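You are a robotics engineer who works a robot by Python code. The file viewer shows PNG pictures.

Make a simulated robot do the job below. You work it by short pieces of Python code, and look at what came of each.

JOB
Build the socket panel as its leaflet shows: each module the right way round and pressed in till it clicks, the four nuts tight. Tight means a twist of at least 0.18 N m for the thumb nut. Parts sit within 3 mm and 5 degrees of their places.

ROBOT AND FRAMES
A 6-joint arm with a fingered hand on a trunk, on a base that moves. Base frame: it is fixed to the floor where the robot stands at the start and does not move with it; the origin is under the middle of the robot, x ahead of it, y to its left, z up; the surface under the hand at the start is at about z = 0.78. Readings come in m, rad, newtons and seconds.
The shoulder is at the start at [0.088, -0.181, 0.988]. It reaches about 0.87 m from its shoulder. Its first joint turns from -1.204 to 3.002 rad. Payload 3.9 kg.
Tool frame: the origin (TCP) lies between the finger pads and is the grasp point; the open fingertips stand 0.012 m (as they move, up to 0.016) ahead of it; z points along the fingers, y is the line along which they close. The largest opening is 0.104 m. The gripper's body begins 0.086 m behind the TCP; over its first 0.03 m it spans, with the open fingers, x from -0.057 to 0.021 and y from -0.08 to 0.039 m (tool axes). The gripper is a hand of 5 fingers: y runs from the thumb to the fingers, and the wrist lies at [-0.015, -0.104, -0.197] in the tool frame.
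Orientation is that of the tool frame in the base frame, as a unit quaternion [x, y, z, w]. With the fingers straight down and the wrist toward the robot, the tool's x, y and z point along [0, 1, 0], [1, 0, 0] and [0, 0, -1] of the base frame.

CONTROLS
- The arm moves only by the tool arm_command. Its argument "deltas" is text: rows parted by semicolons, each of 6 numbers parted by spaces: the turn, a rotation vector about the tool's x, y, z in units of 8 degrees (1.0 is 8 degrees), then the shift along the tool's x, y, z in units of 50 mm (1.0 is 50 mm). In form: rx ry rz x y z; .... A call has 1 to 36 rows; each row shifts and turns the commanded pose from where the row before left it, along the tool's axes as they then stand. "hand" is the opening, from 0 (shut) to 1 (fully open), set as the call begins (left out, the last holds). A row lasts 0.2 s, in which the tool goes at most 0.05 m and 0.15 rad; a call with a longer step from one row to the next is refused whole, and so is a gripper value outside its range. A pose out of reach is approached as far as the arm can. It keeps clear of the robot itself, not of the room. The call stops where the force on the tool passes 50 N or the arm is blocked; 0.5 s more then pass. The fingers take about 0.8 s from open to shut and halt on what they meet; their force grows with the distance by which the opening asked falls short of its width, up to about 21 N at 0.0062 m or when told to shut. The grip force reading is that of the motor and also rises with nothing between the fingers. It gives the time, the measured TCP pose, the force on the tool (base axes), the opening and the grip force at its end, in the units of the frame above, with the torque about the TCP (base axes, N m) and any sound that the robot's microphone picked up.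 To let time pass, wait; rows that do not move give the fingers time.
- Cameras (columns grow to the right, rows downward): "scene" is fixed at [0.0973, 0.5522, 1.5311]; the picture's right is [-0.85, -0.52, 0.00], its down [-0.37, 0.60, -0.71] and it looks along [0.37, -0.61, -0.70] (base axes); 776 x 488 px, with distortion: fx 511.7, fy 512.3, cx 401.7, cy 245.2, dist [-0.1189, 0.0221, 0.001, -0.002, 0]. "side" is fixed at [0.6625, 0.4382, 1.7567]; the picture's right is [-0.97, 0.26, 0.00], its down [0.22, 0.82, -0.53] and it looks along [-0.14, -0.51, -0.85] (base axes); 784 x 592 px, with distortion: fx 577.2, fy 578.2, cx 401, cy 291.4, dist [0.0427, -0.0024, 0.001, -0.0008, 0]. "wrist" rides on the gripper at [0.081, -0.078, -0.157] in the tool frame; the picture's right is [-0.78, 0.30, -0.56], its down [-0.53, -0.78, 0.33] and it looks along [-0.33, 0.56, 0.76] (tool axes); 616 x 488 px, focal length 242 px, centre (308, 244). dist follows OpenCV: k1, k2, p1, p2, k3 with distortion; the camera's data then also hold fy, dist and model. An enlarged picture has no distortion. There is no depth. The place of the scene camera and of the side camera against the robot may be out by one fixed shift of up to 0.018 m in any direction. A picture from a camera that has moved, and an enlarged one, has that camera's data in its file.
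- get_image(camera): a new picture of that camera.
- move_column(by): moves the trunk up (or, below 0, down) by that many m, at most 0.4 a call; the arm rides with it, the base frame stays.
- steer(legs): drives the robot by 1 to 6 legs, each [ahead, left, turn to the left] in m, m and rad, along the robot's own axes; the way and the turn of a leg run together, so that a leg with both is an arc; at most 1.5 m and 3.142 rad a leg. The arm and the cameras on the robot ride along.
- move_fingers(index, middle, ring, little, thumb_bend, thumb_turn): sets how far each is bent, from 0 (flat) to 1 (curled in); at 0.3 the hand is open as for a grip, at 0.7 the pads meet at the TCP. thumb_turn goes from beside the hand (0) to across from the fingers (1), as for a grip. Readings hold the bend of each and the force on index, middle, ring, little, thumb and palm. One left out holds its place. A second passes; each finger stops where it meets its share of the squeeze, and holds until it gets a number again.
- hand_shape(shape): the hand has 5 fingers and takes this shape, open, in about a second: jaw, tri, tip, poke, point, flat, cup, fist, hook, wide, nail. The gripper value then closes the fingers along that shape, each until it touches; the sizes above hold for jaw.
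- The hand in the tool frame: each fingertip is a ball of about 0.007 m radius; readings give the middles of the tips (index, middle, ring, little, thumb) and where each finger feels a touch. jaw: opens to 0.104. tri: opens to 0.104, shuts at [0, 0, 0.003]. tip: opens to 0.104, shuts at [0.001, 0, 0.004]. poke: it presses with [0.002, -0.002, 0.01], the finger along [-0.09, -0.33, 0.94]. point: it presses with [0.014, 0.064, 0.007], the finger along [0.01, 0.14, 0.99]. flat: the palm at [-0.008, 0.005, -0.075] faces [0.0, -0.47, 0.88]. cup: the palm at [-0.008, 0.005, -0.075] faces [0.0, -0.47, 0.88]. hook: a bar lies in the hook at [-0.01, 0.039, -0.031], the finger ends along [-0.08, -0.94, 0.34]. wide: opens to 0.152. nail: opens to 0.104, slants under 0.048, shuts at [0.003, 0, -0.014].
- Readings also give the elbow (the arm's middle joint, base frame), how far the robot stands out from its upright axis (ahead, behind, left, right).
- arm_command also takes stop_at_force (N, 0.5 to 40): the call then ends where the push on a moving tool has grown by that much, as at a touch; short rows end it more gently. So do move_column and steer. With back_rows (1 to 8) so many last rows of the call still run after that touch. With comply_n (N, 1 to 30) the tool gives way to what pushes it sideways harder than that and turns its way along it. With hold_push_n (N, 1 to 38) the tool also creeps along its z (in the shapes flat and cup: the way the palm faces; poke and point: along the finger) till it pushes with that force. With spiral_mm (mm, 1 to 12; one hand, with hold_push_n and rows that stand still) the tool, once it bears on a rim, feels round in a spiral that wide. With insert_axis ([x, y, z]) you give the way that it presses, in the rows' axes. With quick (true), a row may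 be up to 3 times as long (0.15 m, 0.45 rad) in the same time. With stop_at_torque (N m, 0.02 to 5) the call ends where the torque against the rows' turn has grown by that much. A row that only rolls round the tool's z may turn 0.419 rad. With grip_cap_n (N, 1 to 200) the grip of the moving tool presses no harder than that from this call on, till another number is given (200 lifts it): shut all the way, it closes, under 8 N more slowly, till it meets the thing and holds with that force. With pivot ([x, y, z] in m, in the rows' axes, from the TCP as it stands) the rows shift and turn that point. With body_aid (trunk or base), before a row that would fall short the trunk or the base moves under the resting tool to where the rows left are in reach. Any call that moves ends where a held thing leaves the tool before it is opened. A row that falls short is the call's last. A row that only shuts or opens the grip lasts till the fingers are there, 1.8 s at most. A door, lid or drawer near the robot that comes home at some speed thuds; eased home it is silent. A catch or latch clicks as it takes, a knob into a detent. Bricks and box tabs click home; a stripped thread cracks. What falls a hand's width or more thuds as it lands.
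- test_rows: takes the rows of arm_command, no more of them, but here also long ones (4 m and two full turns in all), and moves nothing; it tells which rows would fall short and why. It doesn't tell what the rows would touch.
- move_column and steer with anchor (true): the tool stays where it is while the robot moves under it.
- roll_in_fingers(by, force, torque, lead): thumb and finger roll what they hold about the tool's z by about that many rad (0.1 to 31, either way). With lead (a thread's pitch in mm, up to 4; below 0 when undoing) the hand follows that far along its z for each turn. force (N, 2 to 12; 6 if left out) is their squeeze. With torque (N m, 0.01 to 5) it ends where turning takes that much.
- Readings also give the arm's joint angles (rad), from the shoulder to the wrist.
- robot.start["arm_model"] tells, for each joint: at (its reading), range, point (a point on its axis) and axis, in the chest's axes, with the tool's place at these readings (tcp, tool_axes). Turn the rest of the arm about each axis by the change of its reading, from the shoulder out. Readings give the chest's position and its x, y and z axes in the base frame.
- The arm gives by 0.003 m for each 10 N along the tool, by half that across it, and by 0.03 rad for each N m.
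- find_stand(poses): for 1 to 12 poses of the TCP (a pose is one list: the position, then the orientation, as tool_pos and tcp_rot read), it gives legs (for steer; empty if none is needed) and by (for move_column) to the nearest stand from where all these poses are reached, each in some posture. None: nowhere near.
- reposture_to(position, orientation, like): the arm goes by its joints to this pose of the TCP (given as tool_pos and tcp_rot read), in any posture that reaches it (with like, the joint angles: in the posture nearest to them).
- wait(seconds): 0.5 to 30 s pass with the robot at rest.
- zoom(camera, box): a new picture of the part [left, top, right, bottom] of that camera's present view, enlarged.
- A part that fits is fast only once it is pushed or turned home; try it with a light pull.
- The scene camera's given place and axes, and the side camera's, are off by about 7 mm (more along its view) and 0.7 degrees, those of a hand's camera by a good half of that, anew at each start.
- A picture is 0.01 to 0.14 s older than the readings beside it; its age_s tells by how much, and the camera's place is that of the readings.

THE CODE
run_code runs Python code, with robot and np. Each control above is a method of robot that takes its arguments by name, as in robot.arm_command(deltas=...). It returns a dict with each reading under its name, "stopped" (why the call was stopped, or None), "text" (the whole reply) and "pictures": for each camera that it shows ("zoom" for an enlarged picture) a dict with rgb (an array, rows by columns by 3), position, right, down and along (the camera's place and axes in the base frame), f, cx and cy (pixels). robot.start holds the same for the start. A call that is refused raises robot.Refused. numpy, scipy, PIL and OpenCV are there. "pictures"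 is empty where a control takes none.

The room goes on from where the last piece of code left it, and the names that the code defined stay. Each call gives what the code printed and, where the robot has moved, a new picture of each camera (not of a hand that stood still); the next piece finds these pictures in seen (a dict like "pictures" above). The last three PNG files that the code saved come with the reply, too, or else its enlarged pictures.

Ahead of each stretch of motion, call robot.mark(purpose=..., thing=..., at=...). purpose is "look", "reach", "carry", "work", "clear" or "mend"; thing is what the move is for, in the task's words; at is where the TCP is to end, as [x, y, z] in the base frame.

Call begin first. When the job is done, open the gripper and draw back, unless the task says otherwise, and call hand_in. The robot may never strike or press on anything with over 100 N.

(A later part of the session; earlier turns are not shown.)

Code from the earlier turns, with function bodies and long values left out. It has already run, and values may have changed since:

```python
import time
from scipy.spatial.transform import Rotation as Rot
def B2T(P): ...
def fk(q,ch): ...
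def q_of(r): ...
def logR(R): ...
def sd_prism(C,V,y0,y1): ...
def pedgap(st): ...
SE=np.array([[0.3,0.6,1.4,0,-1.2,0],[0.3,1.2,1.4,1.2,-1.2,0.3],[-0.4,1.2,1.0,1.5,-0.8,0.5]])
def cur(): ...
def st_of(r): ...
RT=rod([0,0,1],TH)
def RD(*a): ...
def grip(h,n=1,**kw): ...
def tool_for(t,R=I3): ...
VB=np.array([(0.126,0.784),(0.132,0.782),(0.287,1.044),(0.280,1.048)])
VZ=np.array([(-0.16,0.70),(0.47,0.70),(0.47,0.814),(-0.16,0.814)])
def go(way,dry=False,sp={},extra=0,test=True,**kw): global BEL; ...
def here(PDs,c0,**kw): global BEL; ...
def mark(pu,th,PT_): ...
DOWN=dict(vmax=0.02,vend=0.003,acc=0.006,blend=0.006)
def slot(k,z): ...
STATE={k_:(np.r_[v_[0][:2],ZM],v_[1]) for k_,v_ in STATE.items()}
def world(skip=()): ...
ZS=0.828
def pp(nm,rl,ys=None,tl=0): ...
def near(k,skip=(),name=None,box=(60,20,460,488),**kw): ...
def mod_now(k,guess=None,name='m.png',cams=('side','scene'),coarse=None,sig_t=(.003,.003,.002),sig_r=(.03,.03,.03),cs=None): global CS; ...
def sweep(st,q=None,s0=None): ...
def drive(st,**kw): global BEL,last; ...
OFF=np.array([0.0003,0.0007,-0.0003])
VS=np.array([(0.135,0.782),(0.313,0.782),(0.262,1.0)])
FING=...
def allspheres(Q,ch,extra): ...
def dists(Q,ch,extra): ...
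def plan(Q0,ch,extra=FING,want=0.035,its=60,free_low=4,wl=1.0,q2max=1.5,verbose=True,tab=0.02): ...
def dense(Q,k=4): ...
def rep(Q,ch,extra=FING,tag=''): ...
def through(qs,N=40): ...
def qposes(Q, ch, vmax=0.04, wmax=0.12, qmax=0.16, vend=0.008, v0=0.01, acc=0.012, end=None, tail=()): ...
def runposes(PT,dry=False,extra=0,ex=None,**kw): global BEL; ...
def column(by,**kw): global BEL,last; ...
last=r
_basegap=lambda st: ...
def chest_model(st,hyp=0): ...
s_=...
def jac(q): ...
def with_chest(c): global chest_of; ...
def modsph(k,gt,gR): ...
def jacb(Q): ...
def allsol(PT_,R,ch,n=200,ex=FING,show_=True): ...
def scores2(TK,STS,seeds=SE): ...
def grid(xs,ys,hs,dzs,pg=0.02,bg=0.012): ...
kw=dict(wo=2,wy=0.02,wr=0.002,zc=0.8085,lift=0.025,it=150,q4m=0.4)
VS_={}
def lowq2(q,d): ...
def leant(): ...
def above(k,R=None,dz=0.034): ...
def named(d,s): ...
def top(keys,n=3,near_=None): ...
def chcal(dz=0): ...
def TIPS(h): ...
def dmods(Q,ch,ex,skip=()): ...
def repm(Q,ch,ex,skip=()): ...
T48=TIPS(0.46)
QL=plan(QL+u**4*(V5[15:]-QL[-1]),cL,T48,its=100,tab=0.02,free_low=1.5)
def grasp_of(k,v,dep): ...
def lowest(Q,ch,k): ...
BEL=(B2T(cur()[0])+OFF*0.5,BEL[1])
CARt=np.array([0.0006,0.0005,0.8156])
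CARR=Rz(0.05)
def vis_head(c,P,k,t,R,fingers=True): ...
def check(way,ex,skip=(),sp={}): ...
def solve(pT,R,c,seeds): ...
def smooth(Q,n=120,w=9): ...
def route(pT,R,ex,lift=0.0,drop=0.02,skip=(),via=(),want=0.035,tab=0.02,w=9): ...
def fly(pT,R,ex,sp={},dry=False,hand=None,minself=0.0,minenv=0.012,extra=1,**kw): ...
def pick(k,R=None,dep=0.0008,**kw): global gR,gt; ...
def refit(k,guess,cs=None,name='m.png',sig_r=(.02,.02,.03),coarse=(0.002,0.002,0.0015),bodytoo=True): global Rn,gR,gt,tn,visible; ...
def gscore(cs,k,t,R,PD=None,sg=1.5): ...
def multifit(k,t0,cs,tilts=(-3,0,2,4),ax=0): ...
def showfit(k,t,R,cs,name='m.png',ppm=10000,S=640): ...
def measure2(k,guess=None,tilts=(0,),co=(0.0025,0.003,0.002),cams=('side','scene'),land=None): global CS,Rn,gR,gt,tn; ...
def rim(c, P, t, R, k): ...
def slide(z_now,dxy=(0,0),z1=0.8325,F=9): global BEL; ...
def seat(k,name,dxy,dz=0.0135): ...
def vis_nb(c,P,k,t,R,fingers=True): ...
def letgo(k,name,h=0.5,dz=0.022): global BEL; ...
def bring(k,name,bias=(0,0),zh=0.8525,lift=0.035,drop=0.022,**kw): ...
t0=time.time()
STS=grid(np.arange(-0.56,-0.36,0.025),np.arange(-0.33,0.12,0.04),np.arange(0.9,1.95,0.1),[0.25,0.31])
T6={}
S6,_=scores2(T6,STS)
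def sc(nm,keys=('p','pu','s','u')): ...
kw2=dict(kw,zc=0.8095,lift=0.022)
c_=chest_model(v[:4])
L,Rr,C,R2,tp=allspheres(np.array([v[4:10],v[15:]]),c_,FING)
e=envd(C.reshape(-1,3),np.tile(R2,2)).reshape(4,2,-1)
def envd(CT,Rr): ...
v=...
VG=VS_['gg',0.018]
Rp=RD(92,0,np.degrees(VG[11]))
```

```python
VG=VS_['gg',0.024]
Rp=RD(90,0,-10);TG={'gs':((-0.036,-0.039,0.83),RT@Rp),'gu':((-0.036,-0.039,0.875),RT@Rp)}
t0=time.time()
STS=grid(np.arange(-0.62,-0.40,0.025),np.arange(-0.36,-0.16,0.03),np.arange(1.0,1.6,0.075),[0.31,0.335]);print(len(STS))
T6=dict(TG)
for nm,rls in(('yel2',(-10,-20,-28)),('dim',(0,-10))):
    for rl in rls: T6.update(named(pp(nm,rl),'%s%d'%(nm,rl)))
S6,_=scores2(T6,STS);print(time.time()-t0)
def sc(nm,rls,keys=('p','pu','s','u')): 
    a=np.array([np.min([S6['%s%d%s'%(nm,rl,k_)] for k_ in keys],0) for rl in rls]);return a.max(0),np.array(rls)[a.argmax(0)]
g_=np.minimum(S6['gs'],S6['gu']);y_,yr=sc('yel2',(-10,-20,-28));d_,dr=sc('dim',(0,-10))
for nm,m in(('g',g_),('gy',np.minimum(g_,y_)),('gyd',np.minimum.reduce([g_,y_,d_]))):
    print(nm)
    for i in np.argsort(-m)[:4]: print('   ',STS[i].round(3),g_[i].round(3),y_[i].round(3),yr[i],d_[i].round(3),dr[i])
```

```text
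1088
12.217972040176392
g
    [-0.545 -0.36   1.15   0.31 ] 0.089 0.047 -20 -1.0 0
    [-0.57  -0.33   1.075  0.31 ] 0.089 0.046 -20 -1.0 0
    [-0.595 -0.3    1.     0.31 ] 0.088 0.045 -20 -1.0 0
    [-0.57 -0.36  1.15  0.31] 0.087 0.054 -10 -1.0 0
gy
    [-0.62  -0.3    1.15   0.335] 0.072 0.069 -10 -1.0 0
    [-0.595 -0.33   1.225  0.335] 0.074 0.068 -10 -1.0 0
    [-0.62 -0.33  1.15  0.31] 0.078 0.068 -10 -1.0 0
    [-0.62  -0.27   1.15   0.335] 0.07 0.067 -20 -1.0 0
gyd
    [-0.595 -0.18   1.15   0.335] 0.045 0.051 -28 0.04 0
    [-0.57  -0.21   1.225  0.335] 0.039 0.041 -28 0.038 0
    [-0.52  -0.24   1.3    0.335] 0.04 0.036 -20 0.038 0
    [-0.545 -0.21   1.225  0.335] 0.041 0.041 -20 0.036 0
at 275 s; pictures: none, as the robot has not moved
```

```python
k='green';mark('reach','green module',STATE[k][0]+[0,0,0.003])
go([(BEL[0]+[0.012,0,0.045],BEL[1]@Rot.from_rotvec([0,0.15,0]).as_matrix())],hand=0.46,sp=dict(vend=0.015))
r=drive(VG[:4]);leant();print(pedgap(st_of(last)).round(3));assert r['stopped'] is None
here(world(),CARt,box=(0,20,460,488),sig_r=(.003,)*3,coarse=(0.006,0.006,0.005))
cL=chcal(-0.001);V6=search4('green',90,VG,dyr=8,tlr=2,offr=0.004,gap=-1,fix=st_of(last),ch=cL,**kw2);print(np.round(jac(V6[4:10]),3))
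Q0=through([q_of(last),QL[12],QL[18],QL[22],QL[26],QL[30],QL[34],V6[15:]],44)
QG=plan(Q0,cL,T48,its=120,tab=0.02,free_low=1.5);repm(QG,cL,T48)
e,t_,sf,tp=dists(QG,cL,T48);print(np.c_[np.arange(44),QG,tp,e.min(1),t_.min(1),jacb(QG)[1]].round(3)[[0,5,10,15,20,25,30,32,34,36,38,40,41,42,43]])
```

```text
rows 3 ikerr 0.0000 clear board/wedge/wall/table [0.18  0.229 0.441 0.105] self 0.045 jmargin 0.16 maxdq 0.09 |q6|min 1.78 qend [-0.01  0.31  2.09 -0.35 -1.85  0.85]
t 276.5 stop None T [-0.024   0.0917  0.8969] F [0.6, 0.3, -0.5] M [-0.01, -0.02, -0.01] w 0.0483 ff [0.1, 0.0, 0.0, 0.1, 0.1, 0.0]
   stops so far : 2
   read-bel mm [-0.1  1.5  1.1] deg [-0.06  0.46  0.03]
sweep min [0.143 0.203 0.374 0.074 0.024 0.024] tcp path [[-0.023, 0.102, 0.906], [-0.005, 0.095, 0.906], [0.015, 0.091, 0.906], [0.034, 0.09, 0.906]]
t 279.4 stop None T [0.032  0.0856 0.8968] F [-0.3, -0.4, -0.2] M [-0.01, 0.03, -0.02] w 0.0483 ff [0.0, 0.0, 0.1, 0.1, 0.0, 0.1]
stance [-0.3702 -0.2412  1.5329  0.252 ]
['stops so far: 2']
[0.368 0.386 0.024 0.042]
efit shift mm [ 0.29 -0.7  -0.56] turn deg [ 0.   -0.    0.02] n [1999] of [2140] med res mm 0.182
tool [0.0328 0.086  0.8962] off mm [ 0.7  0.4 -0.6] rot vs down [-11.93  -2.64  30.28] roff [0.06 0.07 0.09]
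ok green 90 cl 0.017 st [-0.37 -0.24  1.53  0.25] q [-0.52  1.33  0.57  2.66 -1.06 -1.88] tilt/roll/dyaw [ 1. -7. -0.] off -0.004
    hover q [-0.69  1.46  0.72  2.66 -1.03 -1.86]
[-0.973  0.019]
cost 0.285 env 0.017 at 0.99 sph 18 table -0.001 self 0.079 jm 0.14 q2max 1.51 q4min 0.72 |q6|min 1.03 len 0.50
{'green': (0.02, 0.99)}
[[ 0.    -0.002  0.295  2.098 -0.365 -1.869  0.827  0.033  0.086  0.895  0.138  0.044  0.076]
 [ 5.     0.016  0.535  2.007 -0.068 -1.848  0.457  0.091  0.084  0.895  0.111  0.052  0.067]
 [10.     0.055  0.741  1.873  0.257 -1.82   0.096  0.149  0.077  0.898  0.062  0.053  0.059]
 [15.     0.097  0.922  1.705  0.591 -1.754 -0.261  0.205  0.068  0.903  0.034  0.053  0.052]
 [20.     0.127  1.086  1.505  0.922 -1.658 -0.615  0.259  0.053  0.912  0.041  0.059  0.042]
 [25.     0.133  1.23   1.276  1.243 -1.537 -0.975  0.309  0.035  0.921  0.041  0.072  0.031]
 [30.     0.055  1.352  1.079  1.552 -1.413 -1.37   0.351  0.01   0.926  0.031  0.081  0.021]
 [32.    -0.03   1.395  1.046  1.663 -1.368 -1.548  0.36  -0.003  0.92   0.033  0.076  0.018]
 [34.    -0.136  1.434  1.029  1.77  -1.316 -1.722  0.365 -0.016  0.91   0.033  0.066  0.016]
 [36.    -0.252  1.465  1.013  1.881 -1.252 -1.873  0.369 -0.03   0.897  0.033  0.052  0.014]
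 [38.    -0.372  1.489  0.988  2.013 -1.176 -1.984  0.37  -0.045  0.88   0.033  0.036  0.014]
 [40.    -0.495  1.505  0.934  2.195 -1.099 -2.028  0.371 -0.065  0.863  0.029  0.02   0.014]
 [41.    -0.563  1.507  0.884  2.324 -1.066 -2.009  0.372 -0.08   0.854  0.024  0.013  0.015]
 [42.    -0.633  1.496  0.814  2.482 -1.04  -1.953  0.372 -0.1    0.845  0.02   0.006  0.016]
 [43.    -0.692  1.46   0.719  2.662 -1.026 -1.86   0.373 -0.126  0.835  0.017 -0.001  0.018]]
at 279 s; pictures: scene, wrist, side, 1305_zoom.png, 1306_zoom.png, 1307_zoom.png
```

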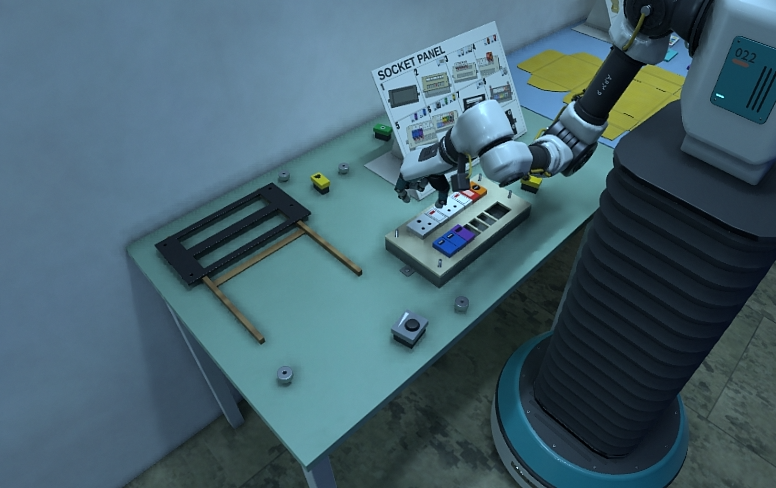

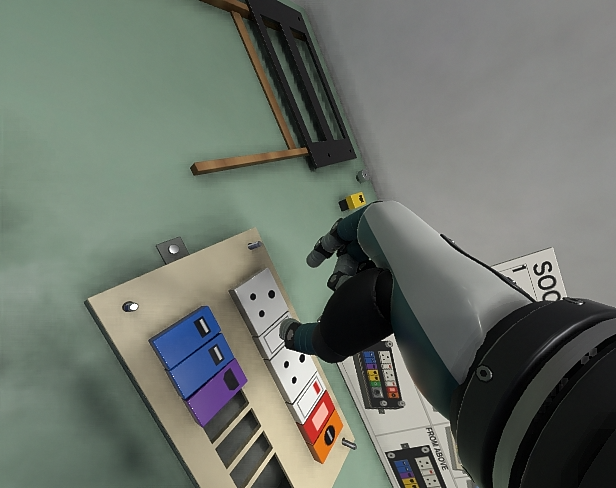

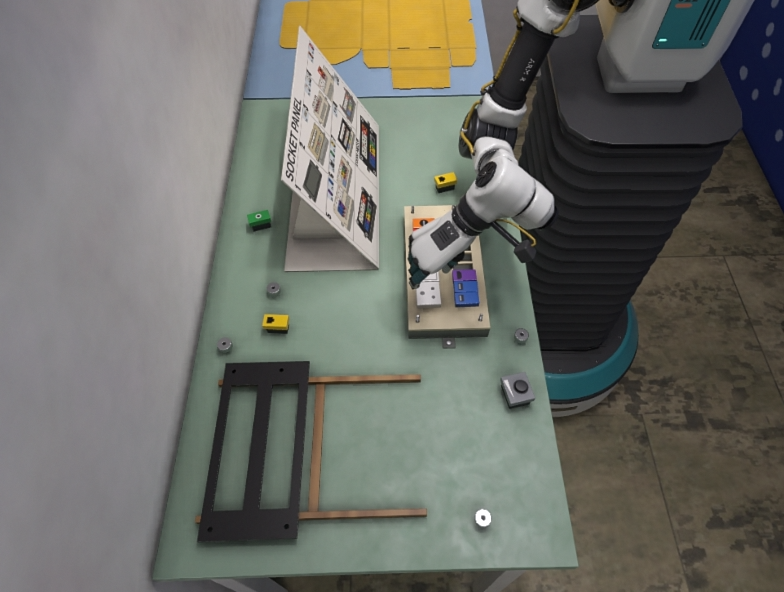

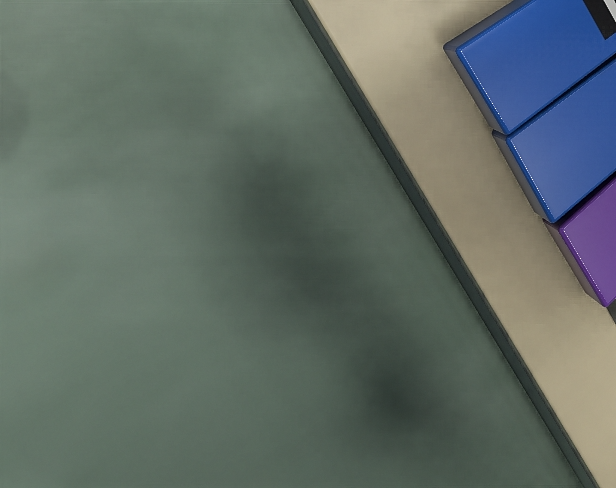

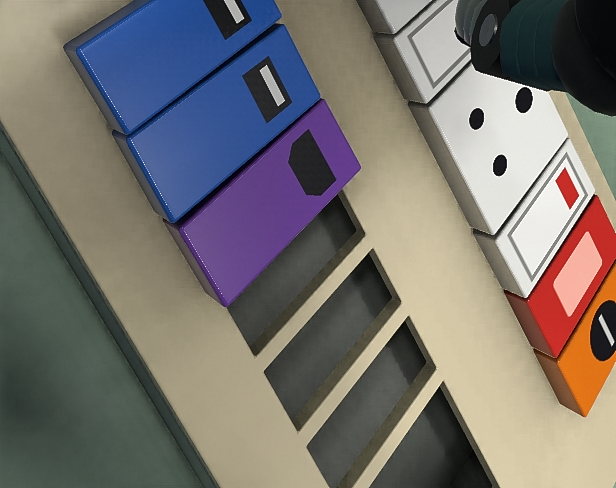

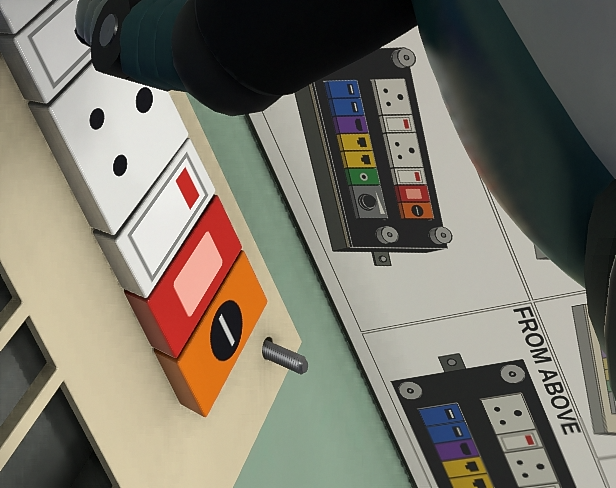

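```python
cL=chcal();with_chest(cL);r=runposes(qposes(QG[:40],cL,vmax=0.036,vend=0.008),ex=T48);with_chest(None);leant();assert r['stopped'] is None
near(k,box=(0,70,460,488));cL=chcal()
V6=search4('green',90,V6,dyr=8,tlr=2,offr=0.005,gap=-1,fix=st_of(last),ch=cL,**kw2);print(np.round(jac(V6[4:10]),3))
Q1=plan(through([q_of(last),V6[15:]],12),cL,T48,want=0.022,q2max=1.58,tab=0.008,free_low=1.2,its=100);repm(Q1,cL,T48)
assert dists(dense(Q1),cL,T48)[0].min()>0.014 and min(v.min() for v in dmods(dense(Q1),cL,T48).values())>0.012
with_chest(cL);r=runposes(qposes(Q1,cL,vmax=0.018,wmax=0.09,qmax=0.1,vend=0.004,v0=0.005,acc=0.006),ex=T48,extra=1);with_chest(None);leant()
near(k,box=(0,70,460,488),name='w.png');rep(np.array([q_of(last)]*2),chcal(),T48)
```

```text
rows 26 ikerr 0.0000 clear board/wedge/wall/table [0.031 0.04  0.032 0.071] self 0.087 jmargin 0.14 maxdq 0.16 |q6|min 1.14 qend [-0.43  1.5   0.97  2.09 -1.14 -2.02]
 env 0.030 at 0.74 sph 22 table 0.029 self 0.079 jm 0.14 q2max 1.50 q4min 0.97 |q6|min 1.14 len 0.42
t 285.3 stop None T [ 0.3745 -0.0537  0.8694] F [0.2, -0.1, 0.8] M [0.01, 0.04, 0.02] w 0.0484 ff [0.1, 0.1, 0.1, 0.0, 0.0, 0.0]
   stops so far : 2
   read-bel mm [ 4.5  0.4 -3.4] deg [0.04 0.08 0.11] q [-0.44  1.5   0.97  2.09 -1.13 -2.01]
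['stops so far: 2']
efit shift mm [ 0.43  0.93 -0.23] turn deg [ 0.22  0.12 -0.1 ] n [361] of [378] med res mm 0.078
tool [ 0.3745 -0.0543  0.8696] off mm [-0.  -0.5  0.2] rot vs down [-32.77  -3.17 153.08] roff [-0.33 -0.14  0.07]
ok green 90 cl 0.012 st [-0.37 -0.24  1.53  0.25] q [-0.52  1.33  0.57  2.66 -1.08 -1.87] tilt/roll/dyaw [ 1. -6.  0.] off -0.005
    hover q [-0.69  1.46  0.71  2.66 -1.05 -1.85]
[-0.983  0.019]
cost 0.012 env 0.012 at 0.98 sph 18 table -0.001 self 0.247 jm 0.20 q2max 1.55 q4min 0.71 |q6|min 1.05 len 0.08
{'green': (0.02, 0.98)}
Traceback (most recent call last):
  File "code177", line 5, in <module>
    assert dists(dense(Q1),cL,T48)[0].min()>0.014 and min(v.min() for v in dmods(dense(Q1),cL,T48).values())>0.012
           ^^^^^^^^^^^^^^^^^^^^^^^^^^^^^^^^^^^^^^^^^^^^^^^^^^^^^^^^^^^^^^^^^^^^^^^^^^^^^^^^^^^^^^^^^^^^^^^^^^^^^^^
AssertionError
at 285 s; pictures: scene, wrist, side, 1317_zoom.png, 1318_zoom.png, 1319_zoom.png
```

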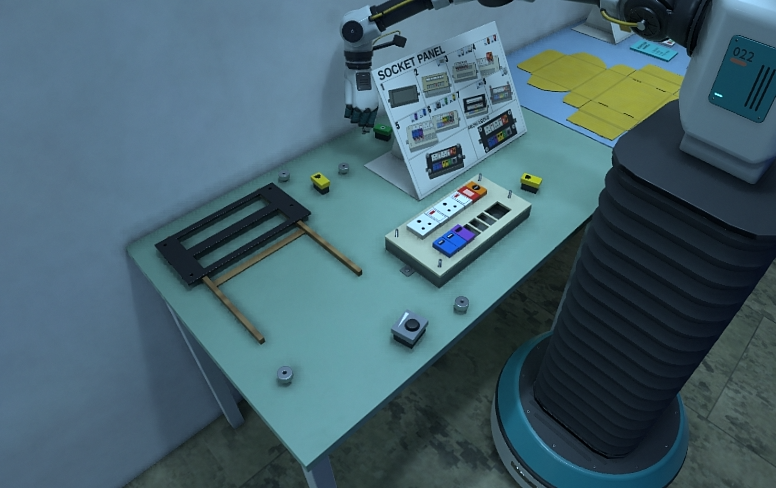

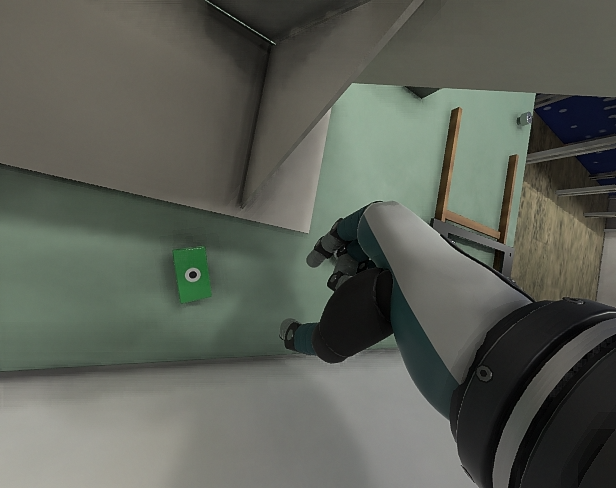

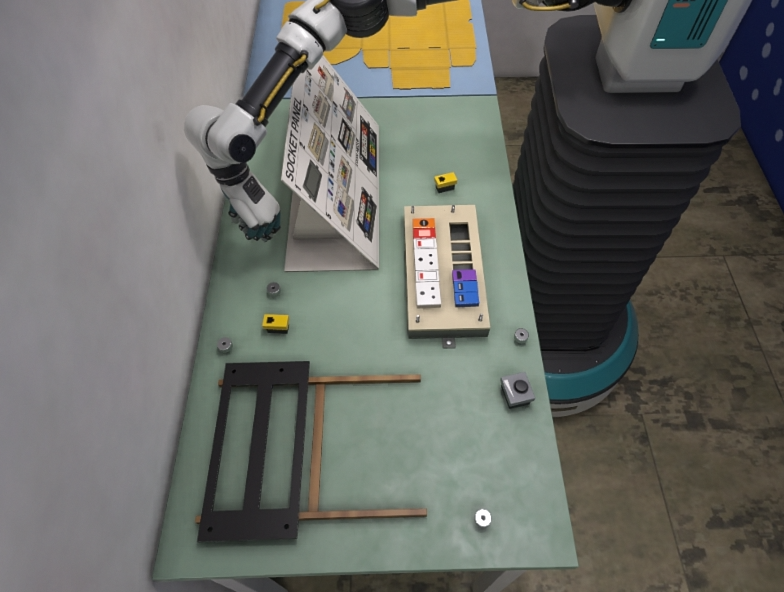

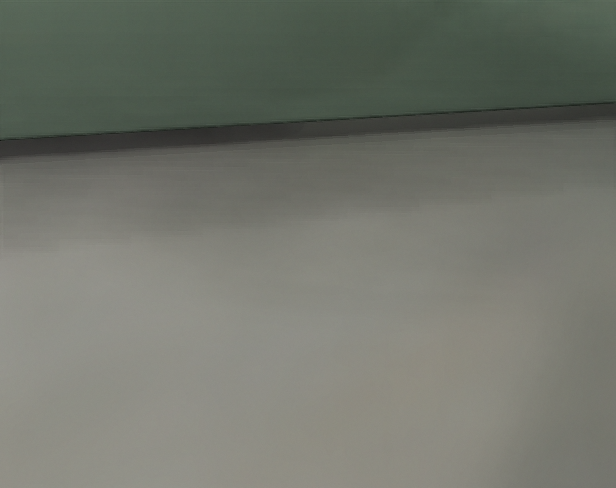

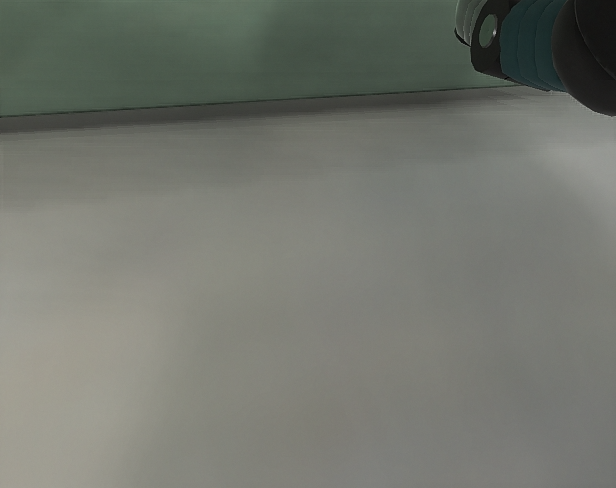

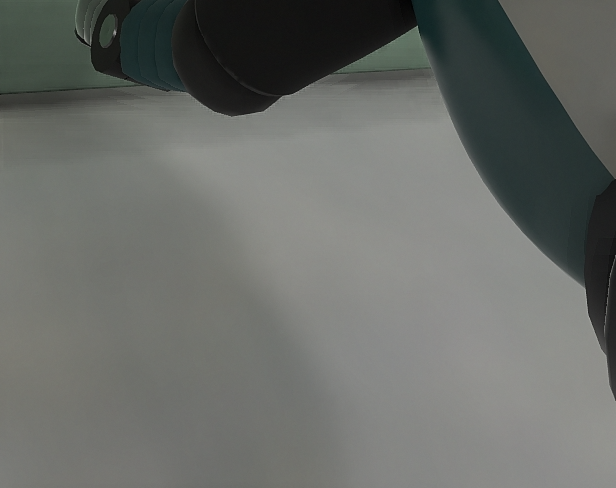

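```python
s_=s_.replace('jb[1]=(jb[1][0],1.46)','jb[1]=(jb[1][0],q2m)').replace('zc=0.808):','zc=0.808,q2m=1.46):');exec(s_)
VV=[]
for kk in(dict(q2m=1.5),dict(q2m=1.5,jm=0.15),dict(q2m=1.5,lift=0.018,jm=0.17,dyr=10),dict(q2m=1.5,lift=0.018,jm=0.17,dyr=10,offr=0.008,tlr=3)):
    k_=dict(kw2,dyr=8,tlr=2,offr=0.005,gap=-1,fix=st_of(last),ch=cL);k_.update(kk)
    for v0 in(V6,VS_['g',(0.251,0.253),2]):
        v=search4('green',90,v0,**k_);VV.append(v)
v=max(VV,key=lambda v:v[12]);L,Rr,C,R2,tp=allspheres(np.array([v[4:10],v[15:]]),cL,FING);e=envd(C.reshape(-1,3),np.tile(R2,2)).reshape(4,2,-1)
for w,nm in enumerate(('board','wedge','wall')):
    for j in range(2): print(nm,j,[(int(i),round(float(e[w,j,i]),3)) for i in np.argsort(e[w,j])[:3]])
```

```text
ok green 90 cl 0.016 st [-0.37 -0.24  1.53  0.25] q [-0.55  1.34  0.6   2.66 -1.05 -1.82] tilt/roll/dyaw [ 2. -4. -2.] off -0.005
    hover q [-0.75  1.5   0.77  2.66 -1.   -1.77]
ok green 90 cl 0.016 st [-0.37 -0.24  1.53  0.25] q [-0.55  1.34  0.6   2.66 -1.05 -1.82] tilt/roll/dyaw [ 2. -4. -2.] off -0.005
    hover q [-0.75  1.5   0.77  2.66 -1.   -1.77]
ok green 90 cl 0.016 st [-0.37 -0.24  1.53  0.25] q [-0.57  1.34  0.59  2.71 -1.06 -1.89] tilt/roll/dyaw [ 1. -6. -0.] off -0.005
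    hover q [-0.77  1.5   0.75  2.71 -1.   -1.84]
ok green 90 cl 0.016 st [-0.37 -0.24  1.53  0.25] q [-0.57  1.35  0.6   2.71 -1.05 -1.88] tilt/roll/dyaw [ 1. -6. -0.] off -0.005
    hover q [-0.77  1.5   0.75  2.71 -1.   -1.83]
ok green 90 cl 0.017 st [-0.37 -0.24  1.53  0.25] q [-0.57  1.35  0.61  2.69 -1.04 -1.82] tilt/roll/dyaw [ 2. -5. -2.] off -0.005
    hover q [-0.75  1.48  0.76  2.69 -1.   -1.84]
ok green 90 cl 0.017 st [-0.37 -0.24  1.53  0.25] q [-0.57  1.35  0.61  2.69 -1.04 -1.82] tilt/roll/dyaw [ 2. -5. -2.] off -0.005
    hover q [-0.75  1.48  0.76  2.69 -1.   -1.84]
ok green 90 cl 0.018 st [-0.37 -0.24  1.53  0.25] q [-0.6   1.36  0.63  2.69 -1.03 -1.81] tilt/roll/dyaw [ 3. -4. -2.] off -0.008
    hover q [-0.76  1.49  0.76  2.69 -1.   -1.83]
ok green 90 cl 0.018 st [-0.37 -0.24  1.53  0.25] q [-0.6   1.36  0.63  2.69 -1.03 -1.81] tilt/roll/dyaw [ 3. -4. -2.] off -0.008
    hover q [-0.76  1.49  0.76  2.69 -1.   -1.83]
board 0 [(30, 0.027), (14, 0.028), (13, 0.031)]
board 1 [(30, 0.018), (15, 0.043), (14, 0.044)]
wedge 0 [(34, 0.044), (36, 0.045), (38, 0.047)]
wedge 1 [(34, 0.035), (38, 0.039), (36, 0.041)]
wall 0 [(18, 0.018), (16, 0.024), (19, 0.026)]
wall 1 [(18, 0.018), (19, 0.028), (16, 0.034)]
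at 285 s; pictures: none, as the robot has not moved
```

```python
V6=VV[4]
Q1=plan(through([q_of(last),V6[15:]],12),cL,T48,want=0.022,q2max=1.56,tab=0.006,free_low=1.2,its=100);repm(Q1,cL,T48)
assert dists(dense(Q1),cL,T48)[0].min()>0.014 and min(v.min() for v in dmods(dense(Q1),cL,T48).values())>0.010
with_chest(cL);r=runposes(qposes(Q1,cL,vmax=0.018,wmax=0.09,qmax=0.1,vend=0.004,v0=0.005,acc=0.006),ex=T48,extra=1);with_chest(None);leant()
near(k,box=(0,70,460,488));cL=chcal();rep(np.array([q_of(last)]*2),cL,T48)
pg,Rg=grasp_of(k,V6,0.0013)
way=[(pg+[-0.001,0.001,0.010],BEL[1]@Rot.from_rotvec(0.6*logR(BEL[1].T@Rg)).as_matrix()),(pg,Rg)];sp=dict(DOWN,vmax=0.006,wmax=0.04)
Q=check(way,T48,sp=sp);assert dists(dense(Q),cL,T48)[0].min()>0.013 and dmods(dense(Q),cL,T48)[k].min()>0.003
with_chest(cL);go(way,sp=sp,extra=1);with_chest(None);leant()
near(k,box=(0,70,460,488),name='w.png');print('vs target mm',((BEL[0]-pg)*1000).round(1),q_of(last).round(2));rep(np.array([q_of(last)]*2),chcal(),T48)
```

```text
cost 0.008 env 0.017 at 0.93 sph 18 table -0.006 self 0.248 jm 0.17 q2max 1.55 q4min 0.76 |q6|min 1.00 len 0.08
{'green': (0.017, 0.98)}
rows 11 ikerr 0.0000 clear board/wedge/wall/table [0.019 0.03  0.017 0.07 ] self 0.248 jmargin 0.17 maxdq 0.10 |q6|min 1.00 qend [-0.75  1.48  0.76  2.69 -1.   -1.84]
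 env 0.017 at 0.82 sph 18 table -0.006 self 0.248 jm 0.17 q2max 1.55 q4min 0.76 |q6|min 1.00 len 0.08
t 287.9 stop None T [ 0.3702 -0.1263  0.8305] F [0.1, -0.1, 1.2] M [0.0, 0.01, 0.04] w 0.0484 ff [0.1, 0.0, 0.0, 0.0, 0.0, 0.0]
   stops so far : 2
   read-bel mm [-1.2 -0.7 -0.4] deg [ 0.13  0.12 -0.31] q [-0.78  1.5   0.76  2.74 -0.98 -1.85]
['stops so far: 2']
efit shift mm [ 0.6  -0.58 -0.37] turn deg [0.01 0.04 0.13] n [647] of [653] med res mm 0.138
tool [ 0.3708 -0.1273  0.831 ] off mm [ 0.7 -1.   0.5] rot vs down [-13.65   2.19 115.91] roff [ 0.02 -0.11 -0.01]
 env 0.019 at 0.00 sph 18 table -0.006 self 0.248 jm 0.13 q2max 1.50 q4min 0.76 |q6|min 0.98 len 0.00
 env 0.016 at 0.55 sph 18 table -0.018 self 0.243 jm 0.13 q2max 1.50 q4min 0.61 |q6|min 0.98 len 0.02
{'green': (0.01, 0.93)}
smin 0.017 det -0.82
rows 7 ikerr 0.0000 clear board/wedge/wall/table [0.021 0.039 0.016 0.057] self 0.243 jmargin 0.15 maxdq 0.04 |q6|min 1.00 qend [-0.56  1.35  0.61  2.68 -1.04 -1.82]
t 290.2 stop None T [ 0.3757 -0.1322  0.8131] F [0.7, -0.1, 0.0] M [-0.04, -0.01, 0.0] w 0.0484 ff [0.0, 0.1, 0.0, 0.0, 0.0, 0.0]
   stops so far : 2
   read-bel mm [ 1.1 -0.   0.7] deg [ 0.15  0.29 -0.14]
['stops so far: 2']
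efit shift mm [0.7  0.55 0.3 ] turn deg [0.01 0.05 0.05] n [799] of [808] med res mm 0.160
tool [ 0.3756 -0.1331  0.8133] off mm [-0.1 -0.9  0.2] rot vs down [ -4.8   -2.9  105.36] roff [ 0.01 -0.06  0.14]
vs target mm [ 0.3 -0.   0.4] [-0.55  1.35  0.6   2.67 -1.04 -1.82]
 env 0.017 at 0.00 sph 18 table -0.018 self 0.243 jm 0.19 q2max 1.35 q4min 0.60 |q6|min 1.04 len 0.00
at 290 s; pictures: scene, wrist, side, w.png
```

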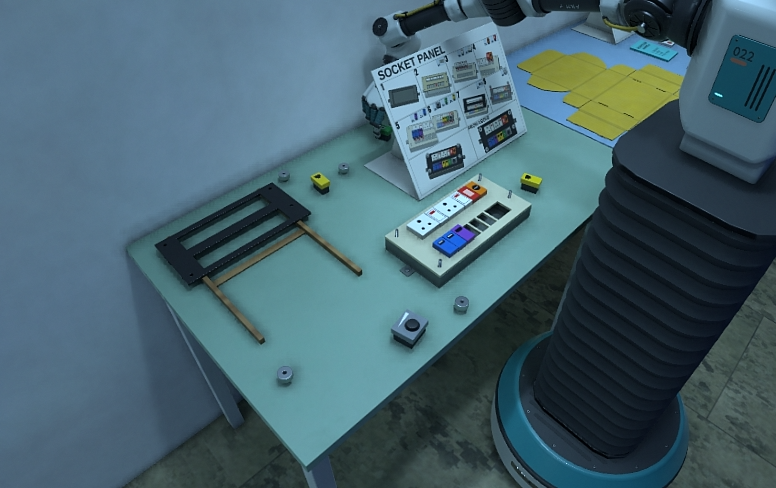

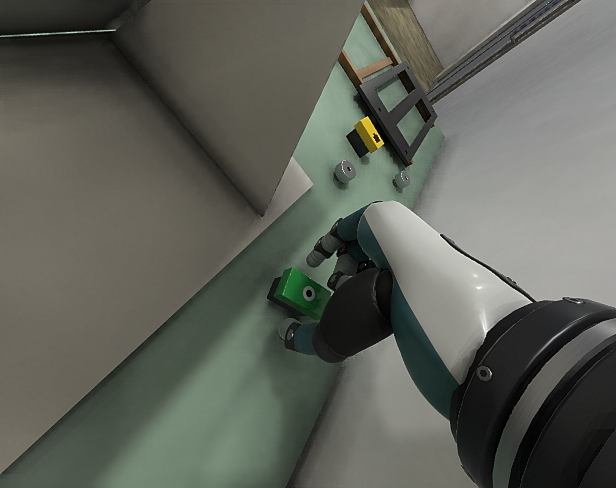

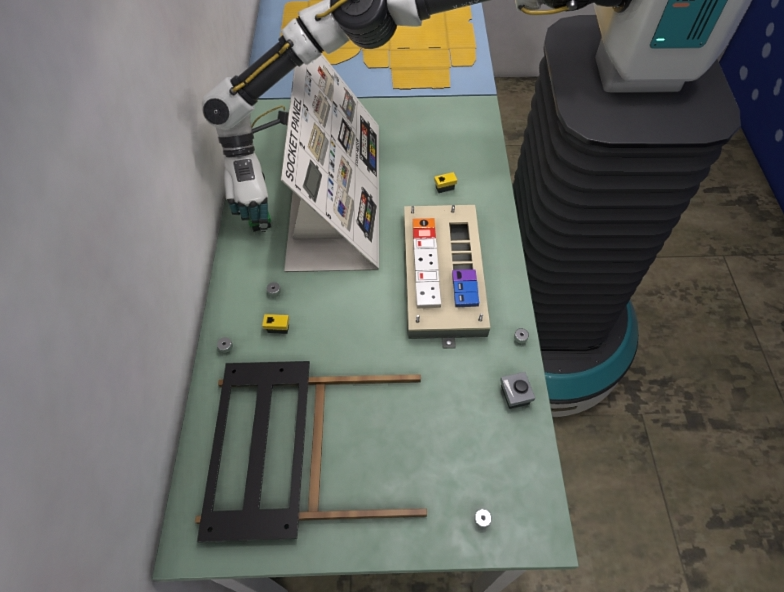

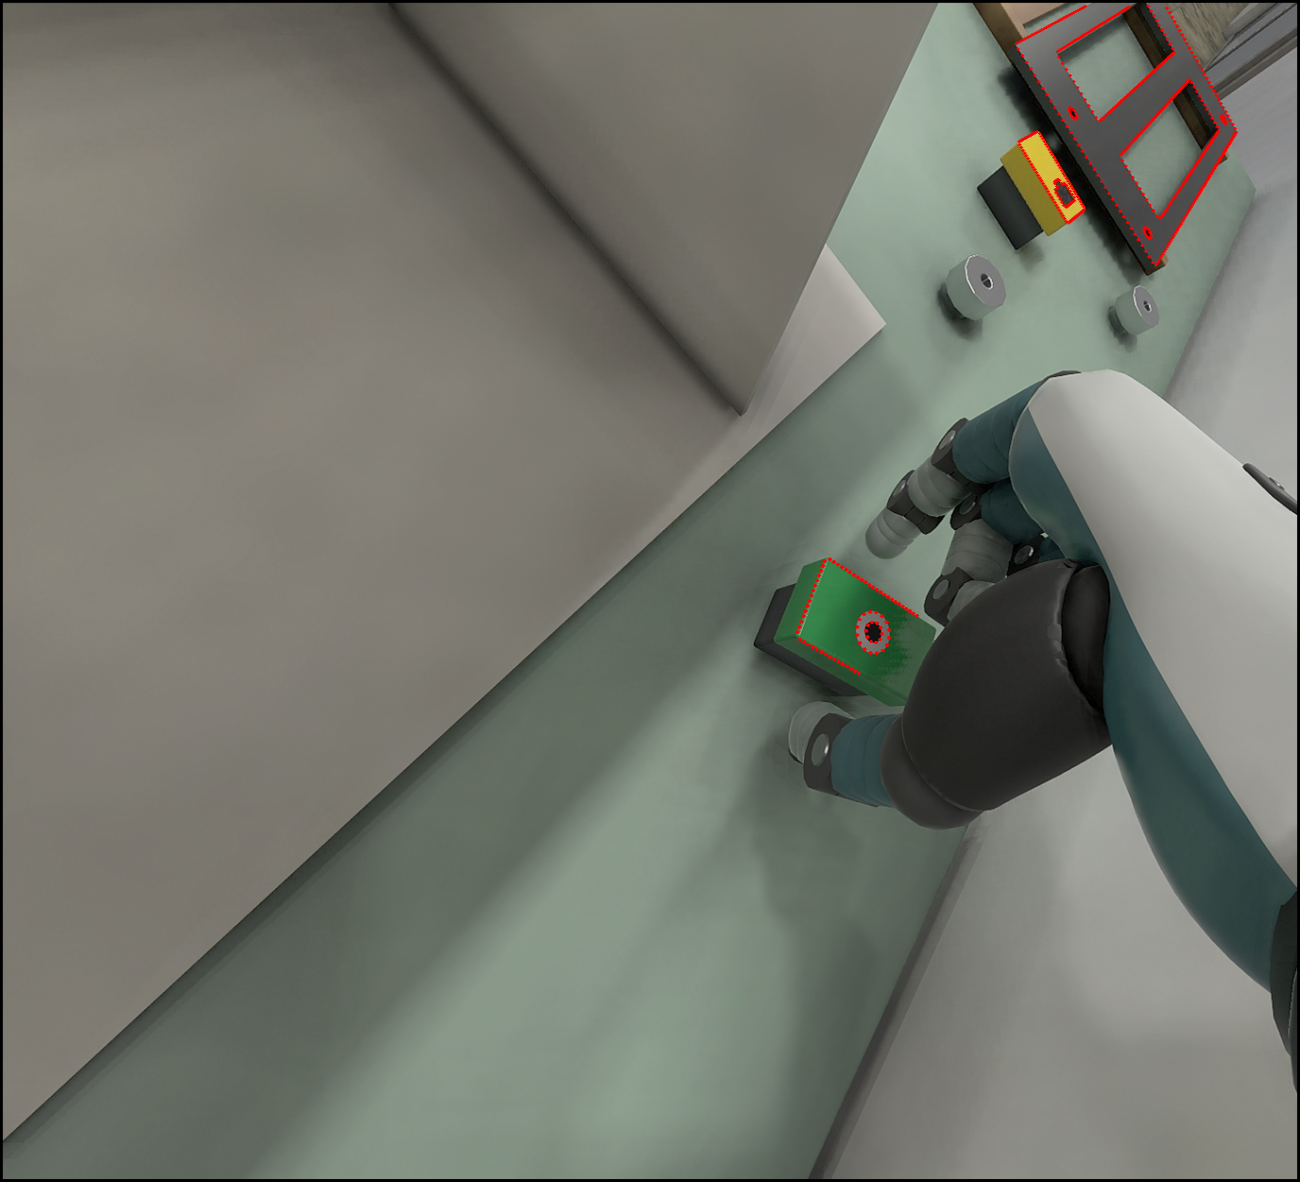

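```python
r=grip(0.0)
tn,Rn=mod_now(k,guess=STATE[k],cams=('side',),coarse=(0.002,0.002,0.001),sig_r=(.06,.06,.08));print(((tn-STATE[k][0])*1000).round(1))
gt,gR=BEL[1].T@(tn-BEL[0]),BEL[1].T@Rn;print(gt,((np.array(last['fingertips'])[[0,4]]-gt)@gR*1000).round(1))
EX=TIPS(0.2)+modsph(k,gt,gR);cL=chcal();qa=q_of(last)
SY=np.array([-0.53,-0.235,1.28,0.335]);cS=chest_model(SY)
qe=solve(*tool_for(slot(k,0.882),CARR),cS,[np.array([-0.5,0.8,2.0,0.5,-0.7,0.1]),*SE]);print(qe.round(2),jac(qe))
cH=chcal(0.083);rep(np.array([qe]*2),cH,EX);print(B2T(fk(qe,cH)[0]));sweep(SY,q=qe,s0=(*st_of(last)[:3],0.335))
for i in(40,39,38,37,36,35): print(i,[round(float(dists(QG[i:i+1],chcal(u_),EX)[0].min()),3) for u_ in(0,0.02,0.04,0.06,0.083)],B2T(fk(QG[i],cL)[0]).round(3))
```

```text
t 292.5 stop None T [ 0.3758 -0.132   0.8132] F [0.5, -1.7, 0.4] M [0.04, -0.01, -0.01] w 0.0206 ff [19.4, 0.0, 0.0, 0.1, 19.3, 0.0]
   mean force : [-0.15, -0.14, 0.1]
   touch : [[0.0013, 0.012, 0.0046], None, None, None, [0.0004, -0.0135, 0.0017]]
   stops so far : 2
   tips [[0.0024, 0.0154, 0.0042], [-0.0087, -0.0028, -0.0542], [-0.0002, -0.0184, 0.0023]] gripF 21.2
efit shift mm [ 0.18  0.24 -0.56] turn deg [0.66 0.49 0.34] n [164, 124] of [174, 124] med res mm 0.141
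module [ 0.3801 -0.1318  0.8105] off slot mm [415.79 -93.36] bottom [415.67 -94.29] deg [-1.72  0.55 20.65]
[-0.2 -0.1 -0. ]
[-0.0045  0.0002  0.0032] [[ -5.3  15.8  -1.7]
 [ -6.  -18.1   0.5]]
[-0.64  1.03  2.    0.49 -0.59  0.4 ] (np.float64(-0.8691007767874659), np.float64(0.04194946019517221))
 env 0.096 at 0.00 sph 50 table -0.002 self 0.218 jm 0.51 q2max 1.03 q4min 2.00 |q6|min 0.59 len 0.00
[0.0553 0.0661 0.8727]
sweep min [0.125 0.166 0.307 0.128 0.024 0.022] tcp path [[0.055, 0.072, 0.885], [0.026, 0.033, 0.885], [-0.006, -0.004, 0.885], [-0.04, -0.038, 0.885]]
40 [0.026, 0.026, 0.026, 0.026, 0.026] [ 0.374 -0.068  0.86 ]
39 [0.029, 0.029, 0.029, 0.029, 0.029] [ 0.373 -0.057  0.869]
38 [0.031, 0.031, 0.031, 0.031, 0.024] [ 0.373 -0.047  0.878]
37 [0.033, 0.033, 0.033, 0.03, 0.021] [ 0.372 -0.04   0.886]
36 [0.034, 0.034, 0.033, 0.026, 0.018] [ 0.371 -0.033  0.894]
35 [0.034, 0.036, 0.03, 0.022, 0.018] [ 0.37  -0.026  0.902]
at 292 s; pictures: scene, wrist, side, m.png
```

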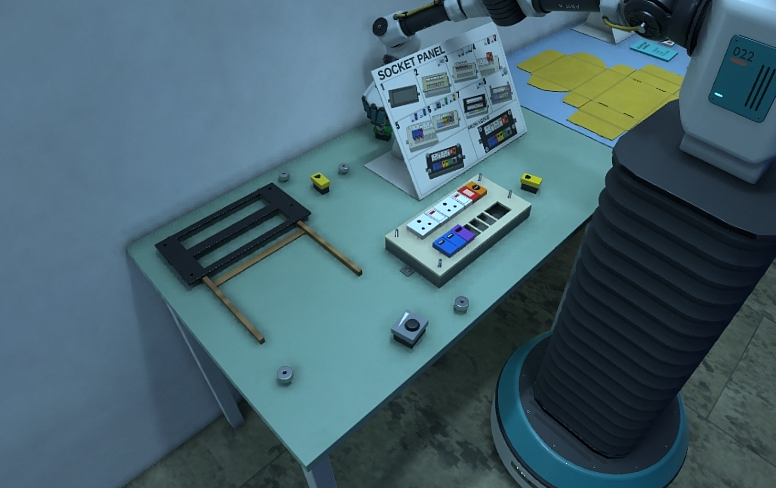

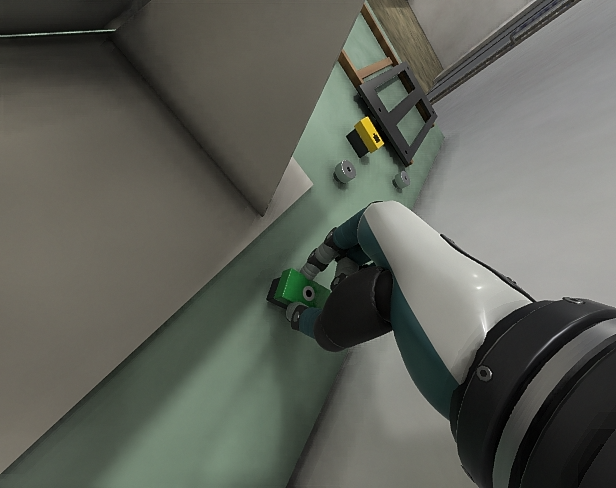

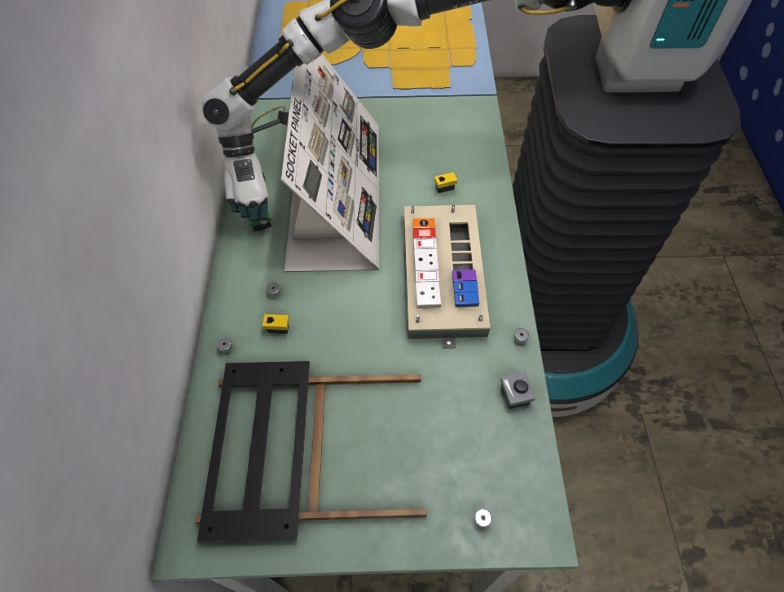

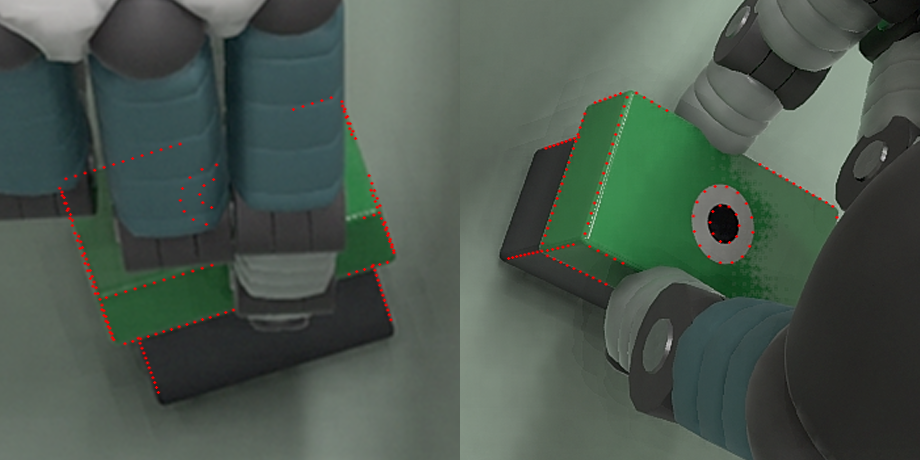

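```python
mark('carry','green module',slot(k,ZS+0.003))
qm=QG[40]+(QG[39]-QG[40])*0.5
Qb=plan(through([V6[15:],qm],10),cL,EX,want=0.022,q2max=1.53,tab=0.005,free_low=9,its=100)
Qa=smooth(np.vstack([np.linspace(qa,V6[15:],5)[:-1],Qb]),w=5);rep(Qa,cL,EX);repm(Qa,cL,EX,skip=(k,));print((lowest(Qa,cL,k)[:14]-0.7785).round(4))
assert dists(Qa,cL,EX)[0].min()>0.0135
with_chest(cL);r=runposes(qposes(Qa,cL,vmax=0.018,wmax=0.09,qmax=0.1,v0=0.004,acc=0.005,vend=0.008),ex=EX);with_chest(None);leant();assert r['stopped'] is None and r['finger forces'][0]>10
BEL=(B2T(cur()[0])+OFF,BEL[1]);cl=[round(float(dists(q_of(last)[None],chcal(u_),EX)[0].min()),3) for u_ in(0,0.02,0.04,0.06,0.083)];print(cl);assert min(cl)>0.018
r=column(0.083);leant();print(r['finger forces'],r['width'])
```

```text
cost 0.008 env 0.017 at 0.03 sph 18 table -0.023 self 0.248 jm 0.17 q2max 1.53 q4min 0.76 |q6|min 1.00 len 0.07
 env 0.015 at 0.11 sph 18 table -0.041 self 0.243 jm 0.17 q2max 1.53 q4min 0.60 |q6|min 1.00 len 0.09
{}
[-0.0005  0.0014  0.0033  0.005   0.0067  0.0083  0.0098  0.0112  0.0125  0.0136  0.0146  0.0155  0.0163  0.0172]
rows 13 ikerr 0.0000 clear board/wedge/wall/table [0.02  0.03  0.014 0.061] self 0.244 jmargin 0.19 maxdq 0.07 |q6|min 1.00 qend [-0.46  1.5   0.95  2.14 -1.12 -2.02]
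 env 0.014 at 0.17 sph 18 table -0.041 self 0.243 jm 0.19 q2max 1.53 q4min 0.60 |q6|min 1.00 len 0.09
t 295.7 stop None T [ 0.373  -0.0584  0.8637] F [-0.1, 0.8, 0.1] M [0.02, 0.0, 0.01] w 0.0206 ff [19.8, 0.1, 0.0, 0.1, 19.7, 0.1]
   touch : [[0.0021, 0.0105, 0.0033], None, None, None, [0.0025, -0.0135, 0.0023]]
   stops so far : 2
   read-bel mm [-0.6  3.  -0.7] deg [ 0.08 -0.05  0.15] q [-0.5   1.52  0.96  2.18 -1.1  -2.03]
['stops so far: 2']
[0.028, 0.028, 0.028, 0.028, 0.028]
t 297.4 stop None T [ 0.372  -0.0606  0.9474] F [0.2, 0.0, -0.2] M [0.0, -0.02, -0.01] w 0.0206 ff [19.8, 0.0, 0.0, 0.0, 19.8, 0.0]
stance [-0.3703 -0.2413  1.5329  0.335 ] q [-0.43  1.48  0.96  2.08 -1.13 -1.99]
['stops so far: 2']
[19.8, 0.0, 0.0, 0.0, 19.8, 0.0] 0.0206
at 297 s; pictures: scene, wrist, side
```

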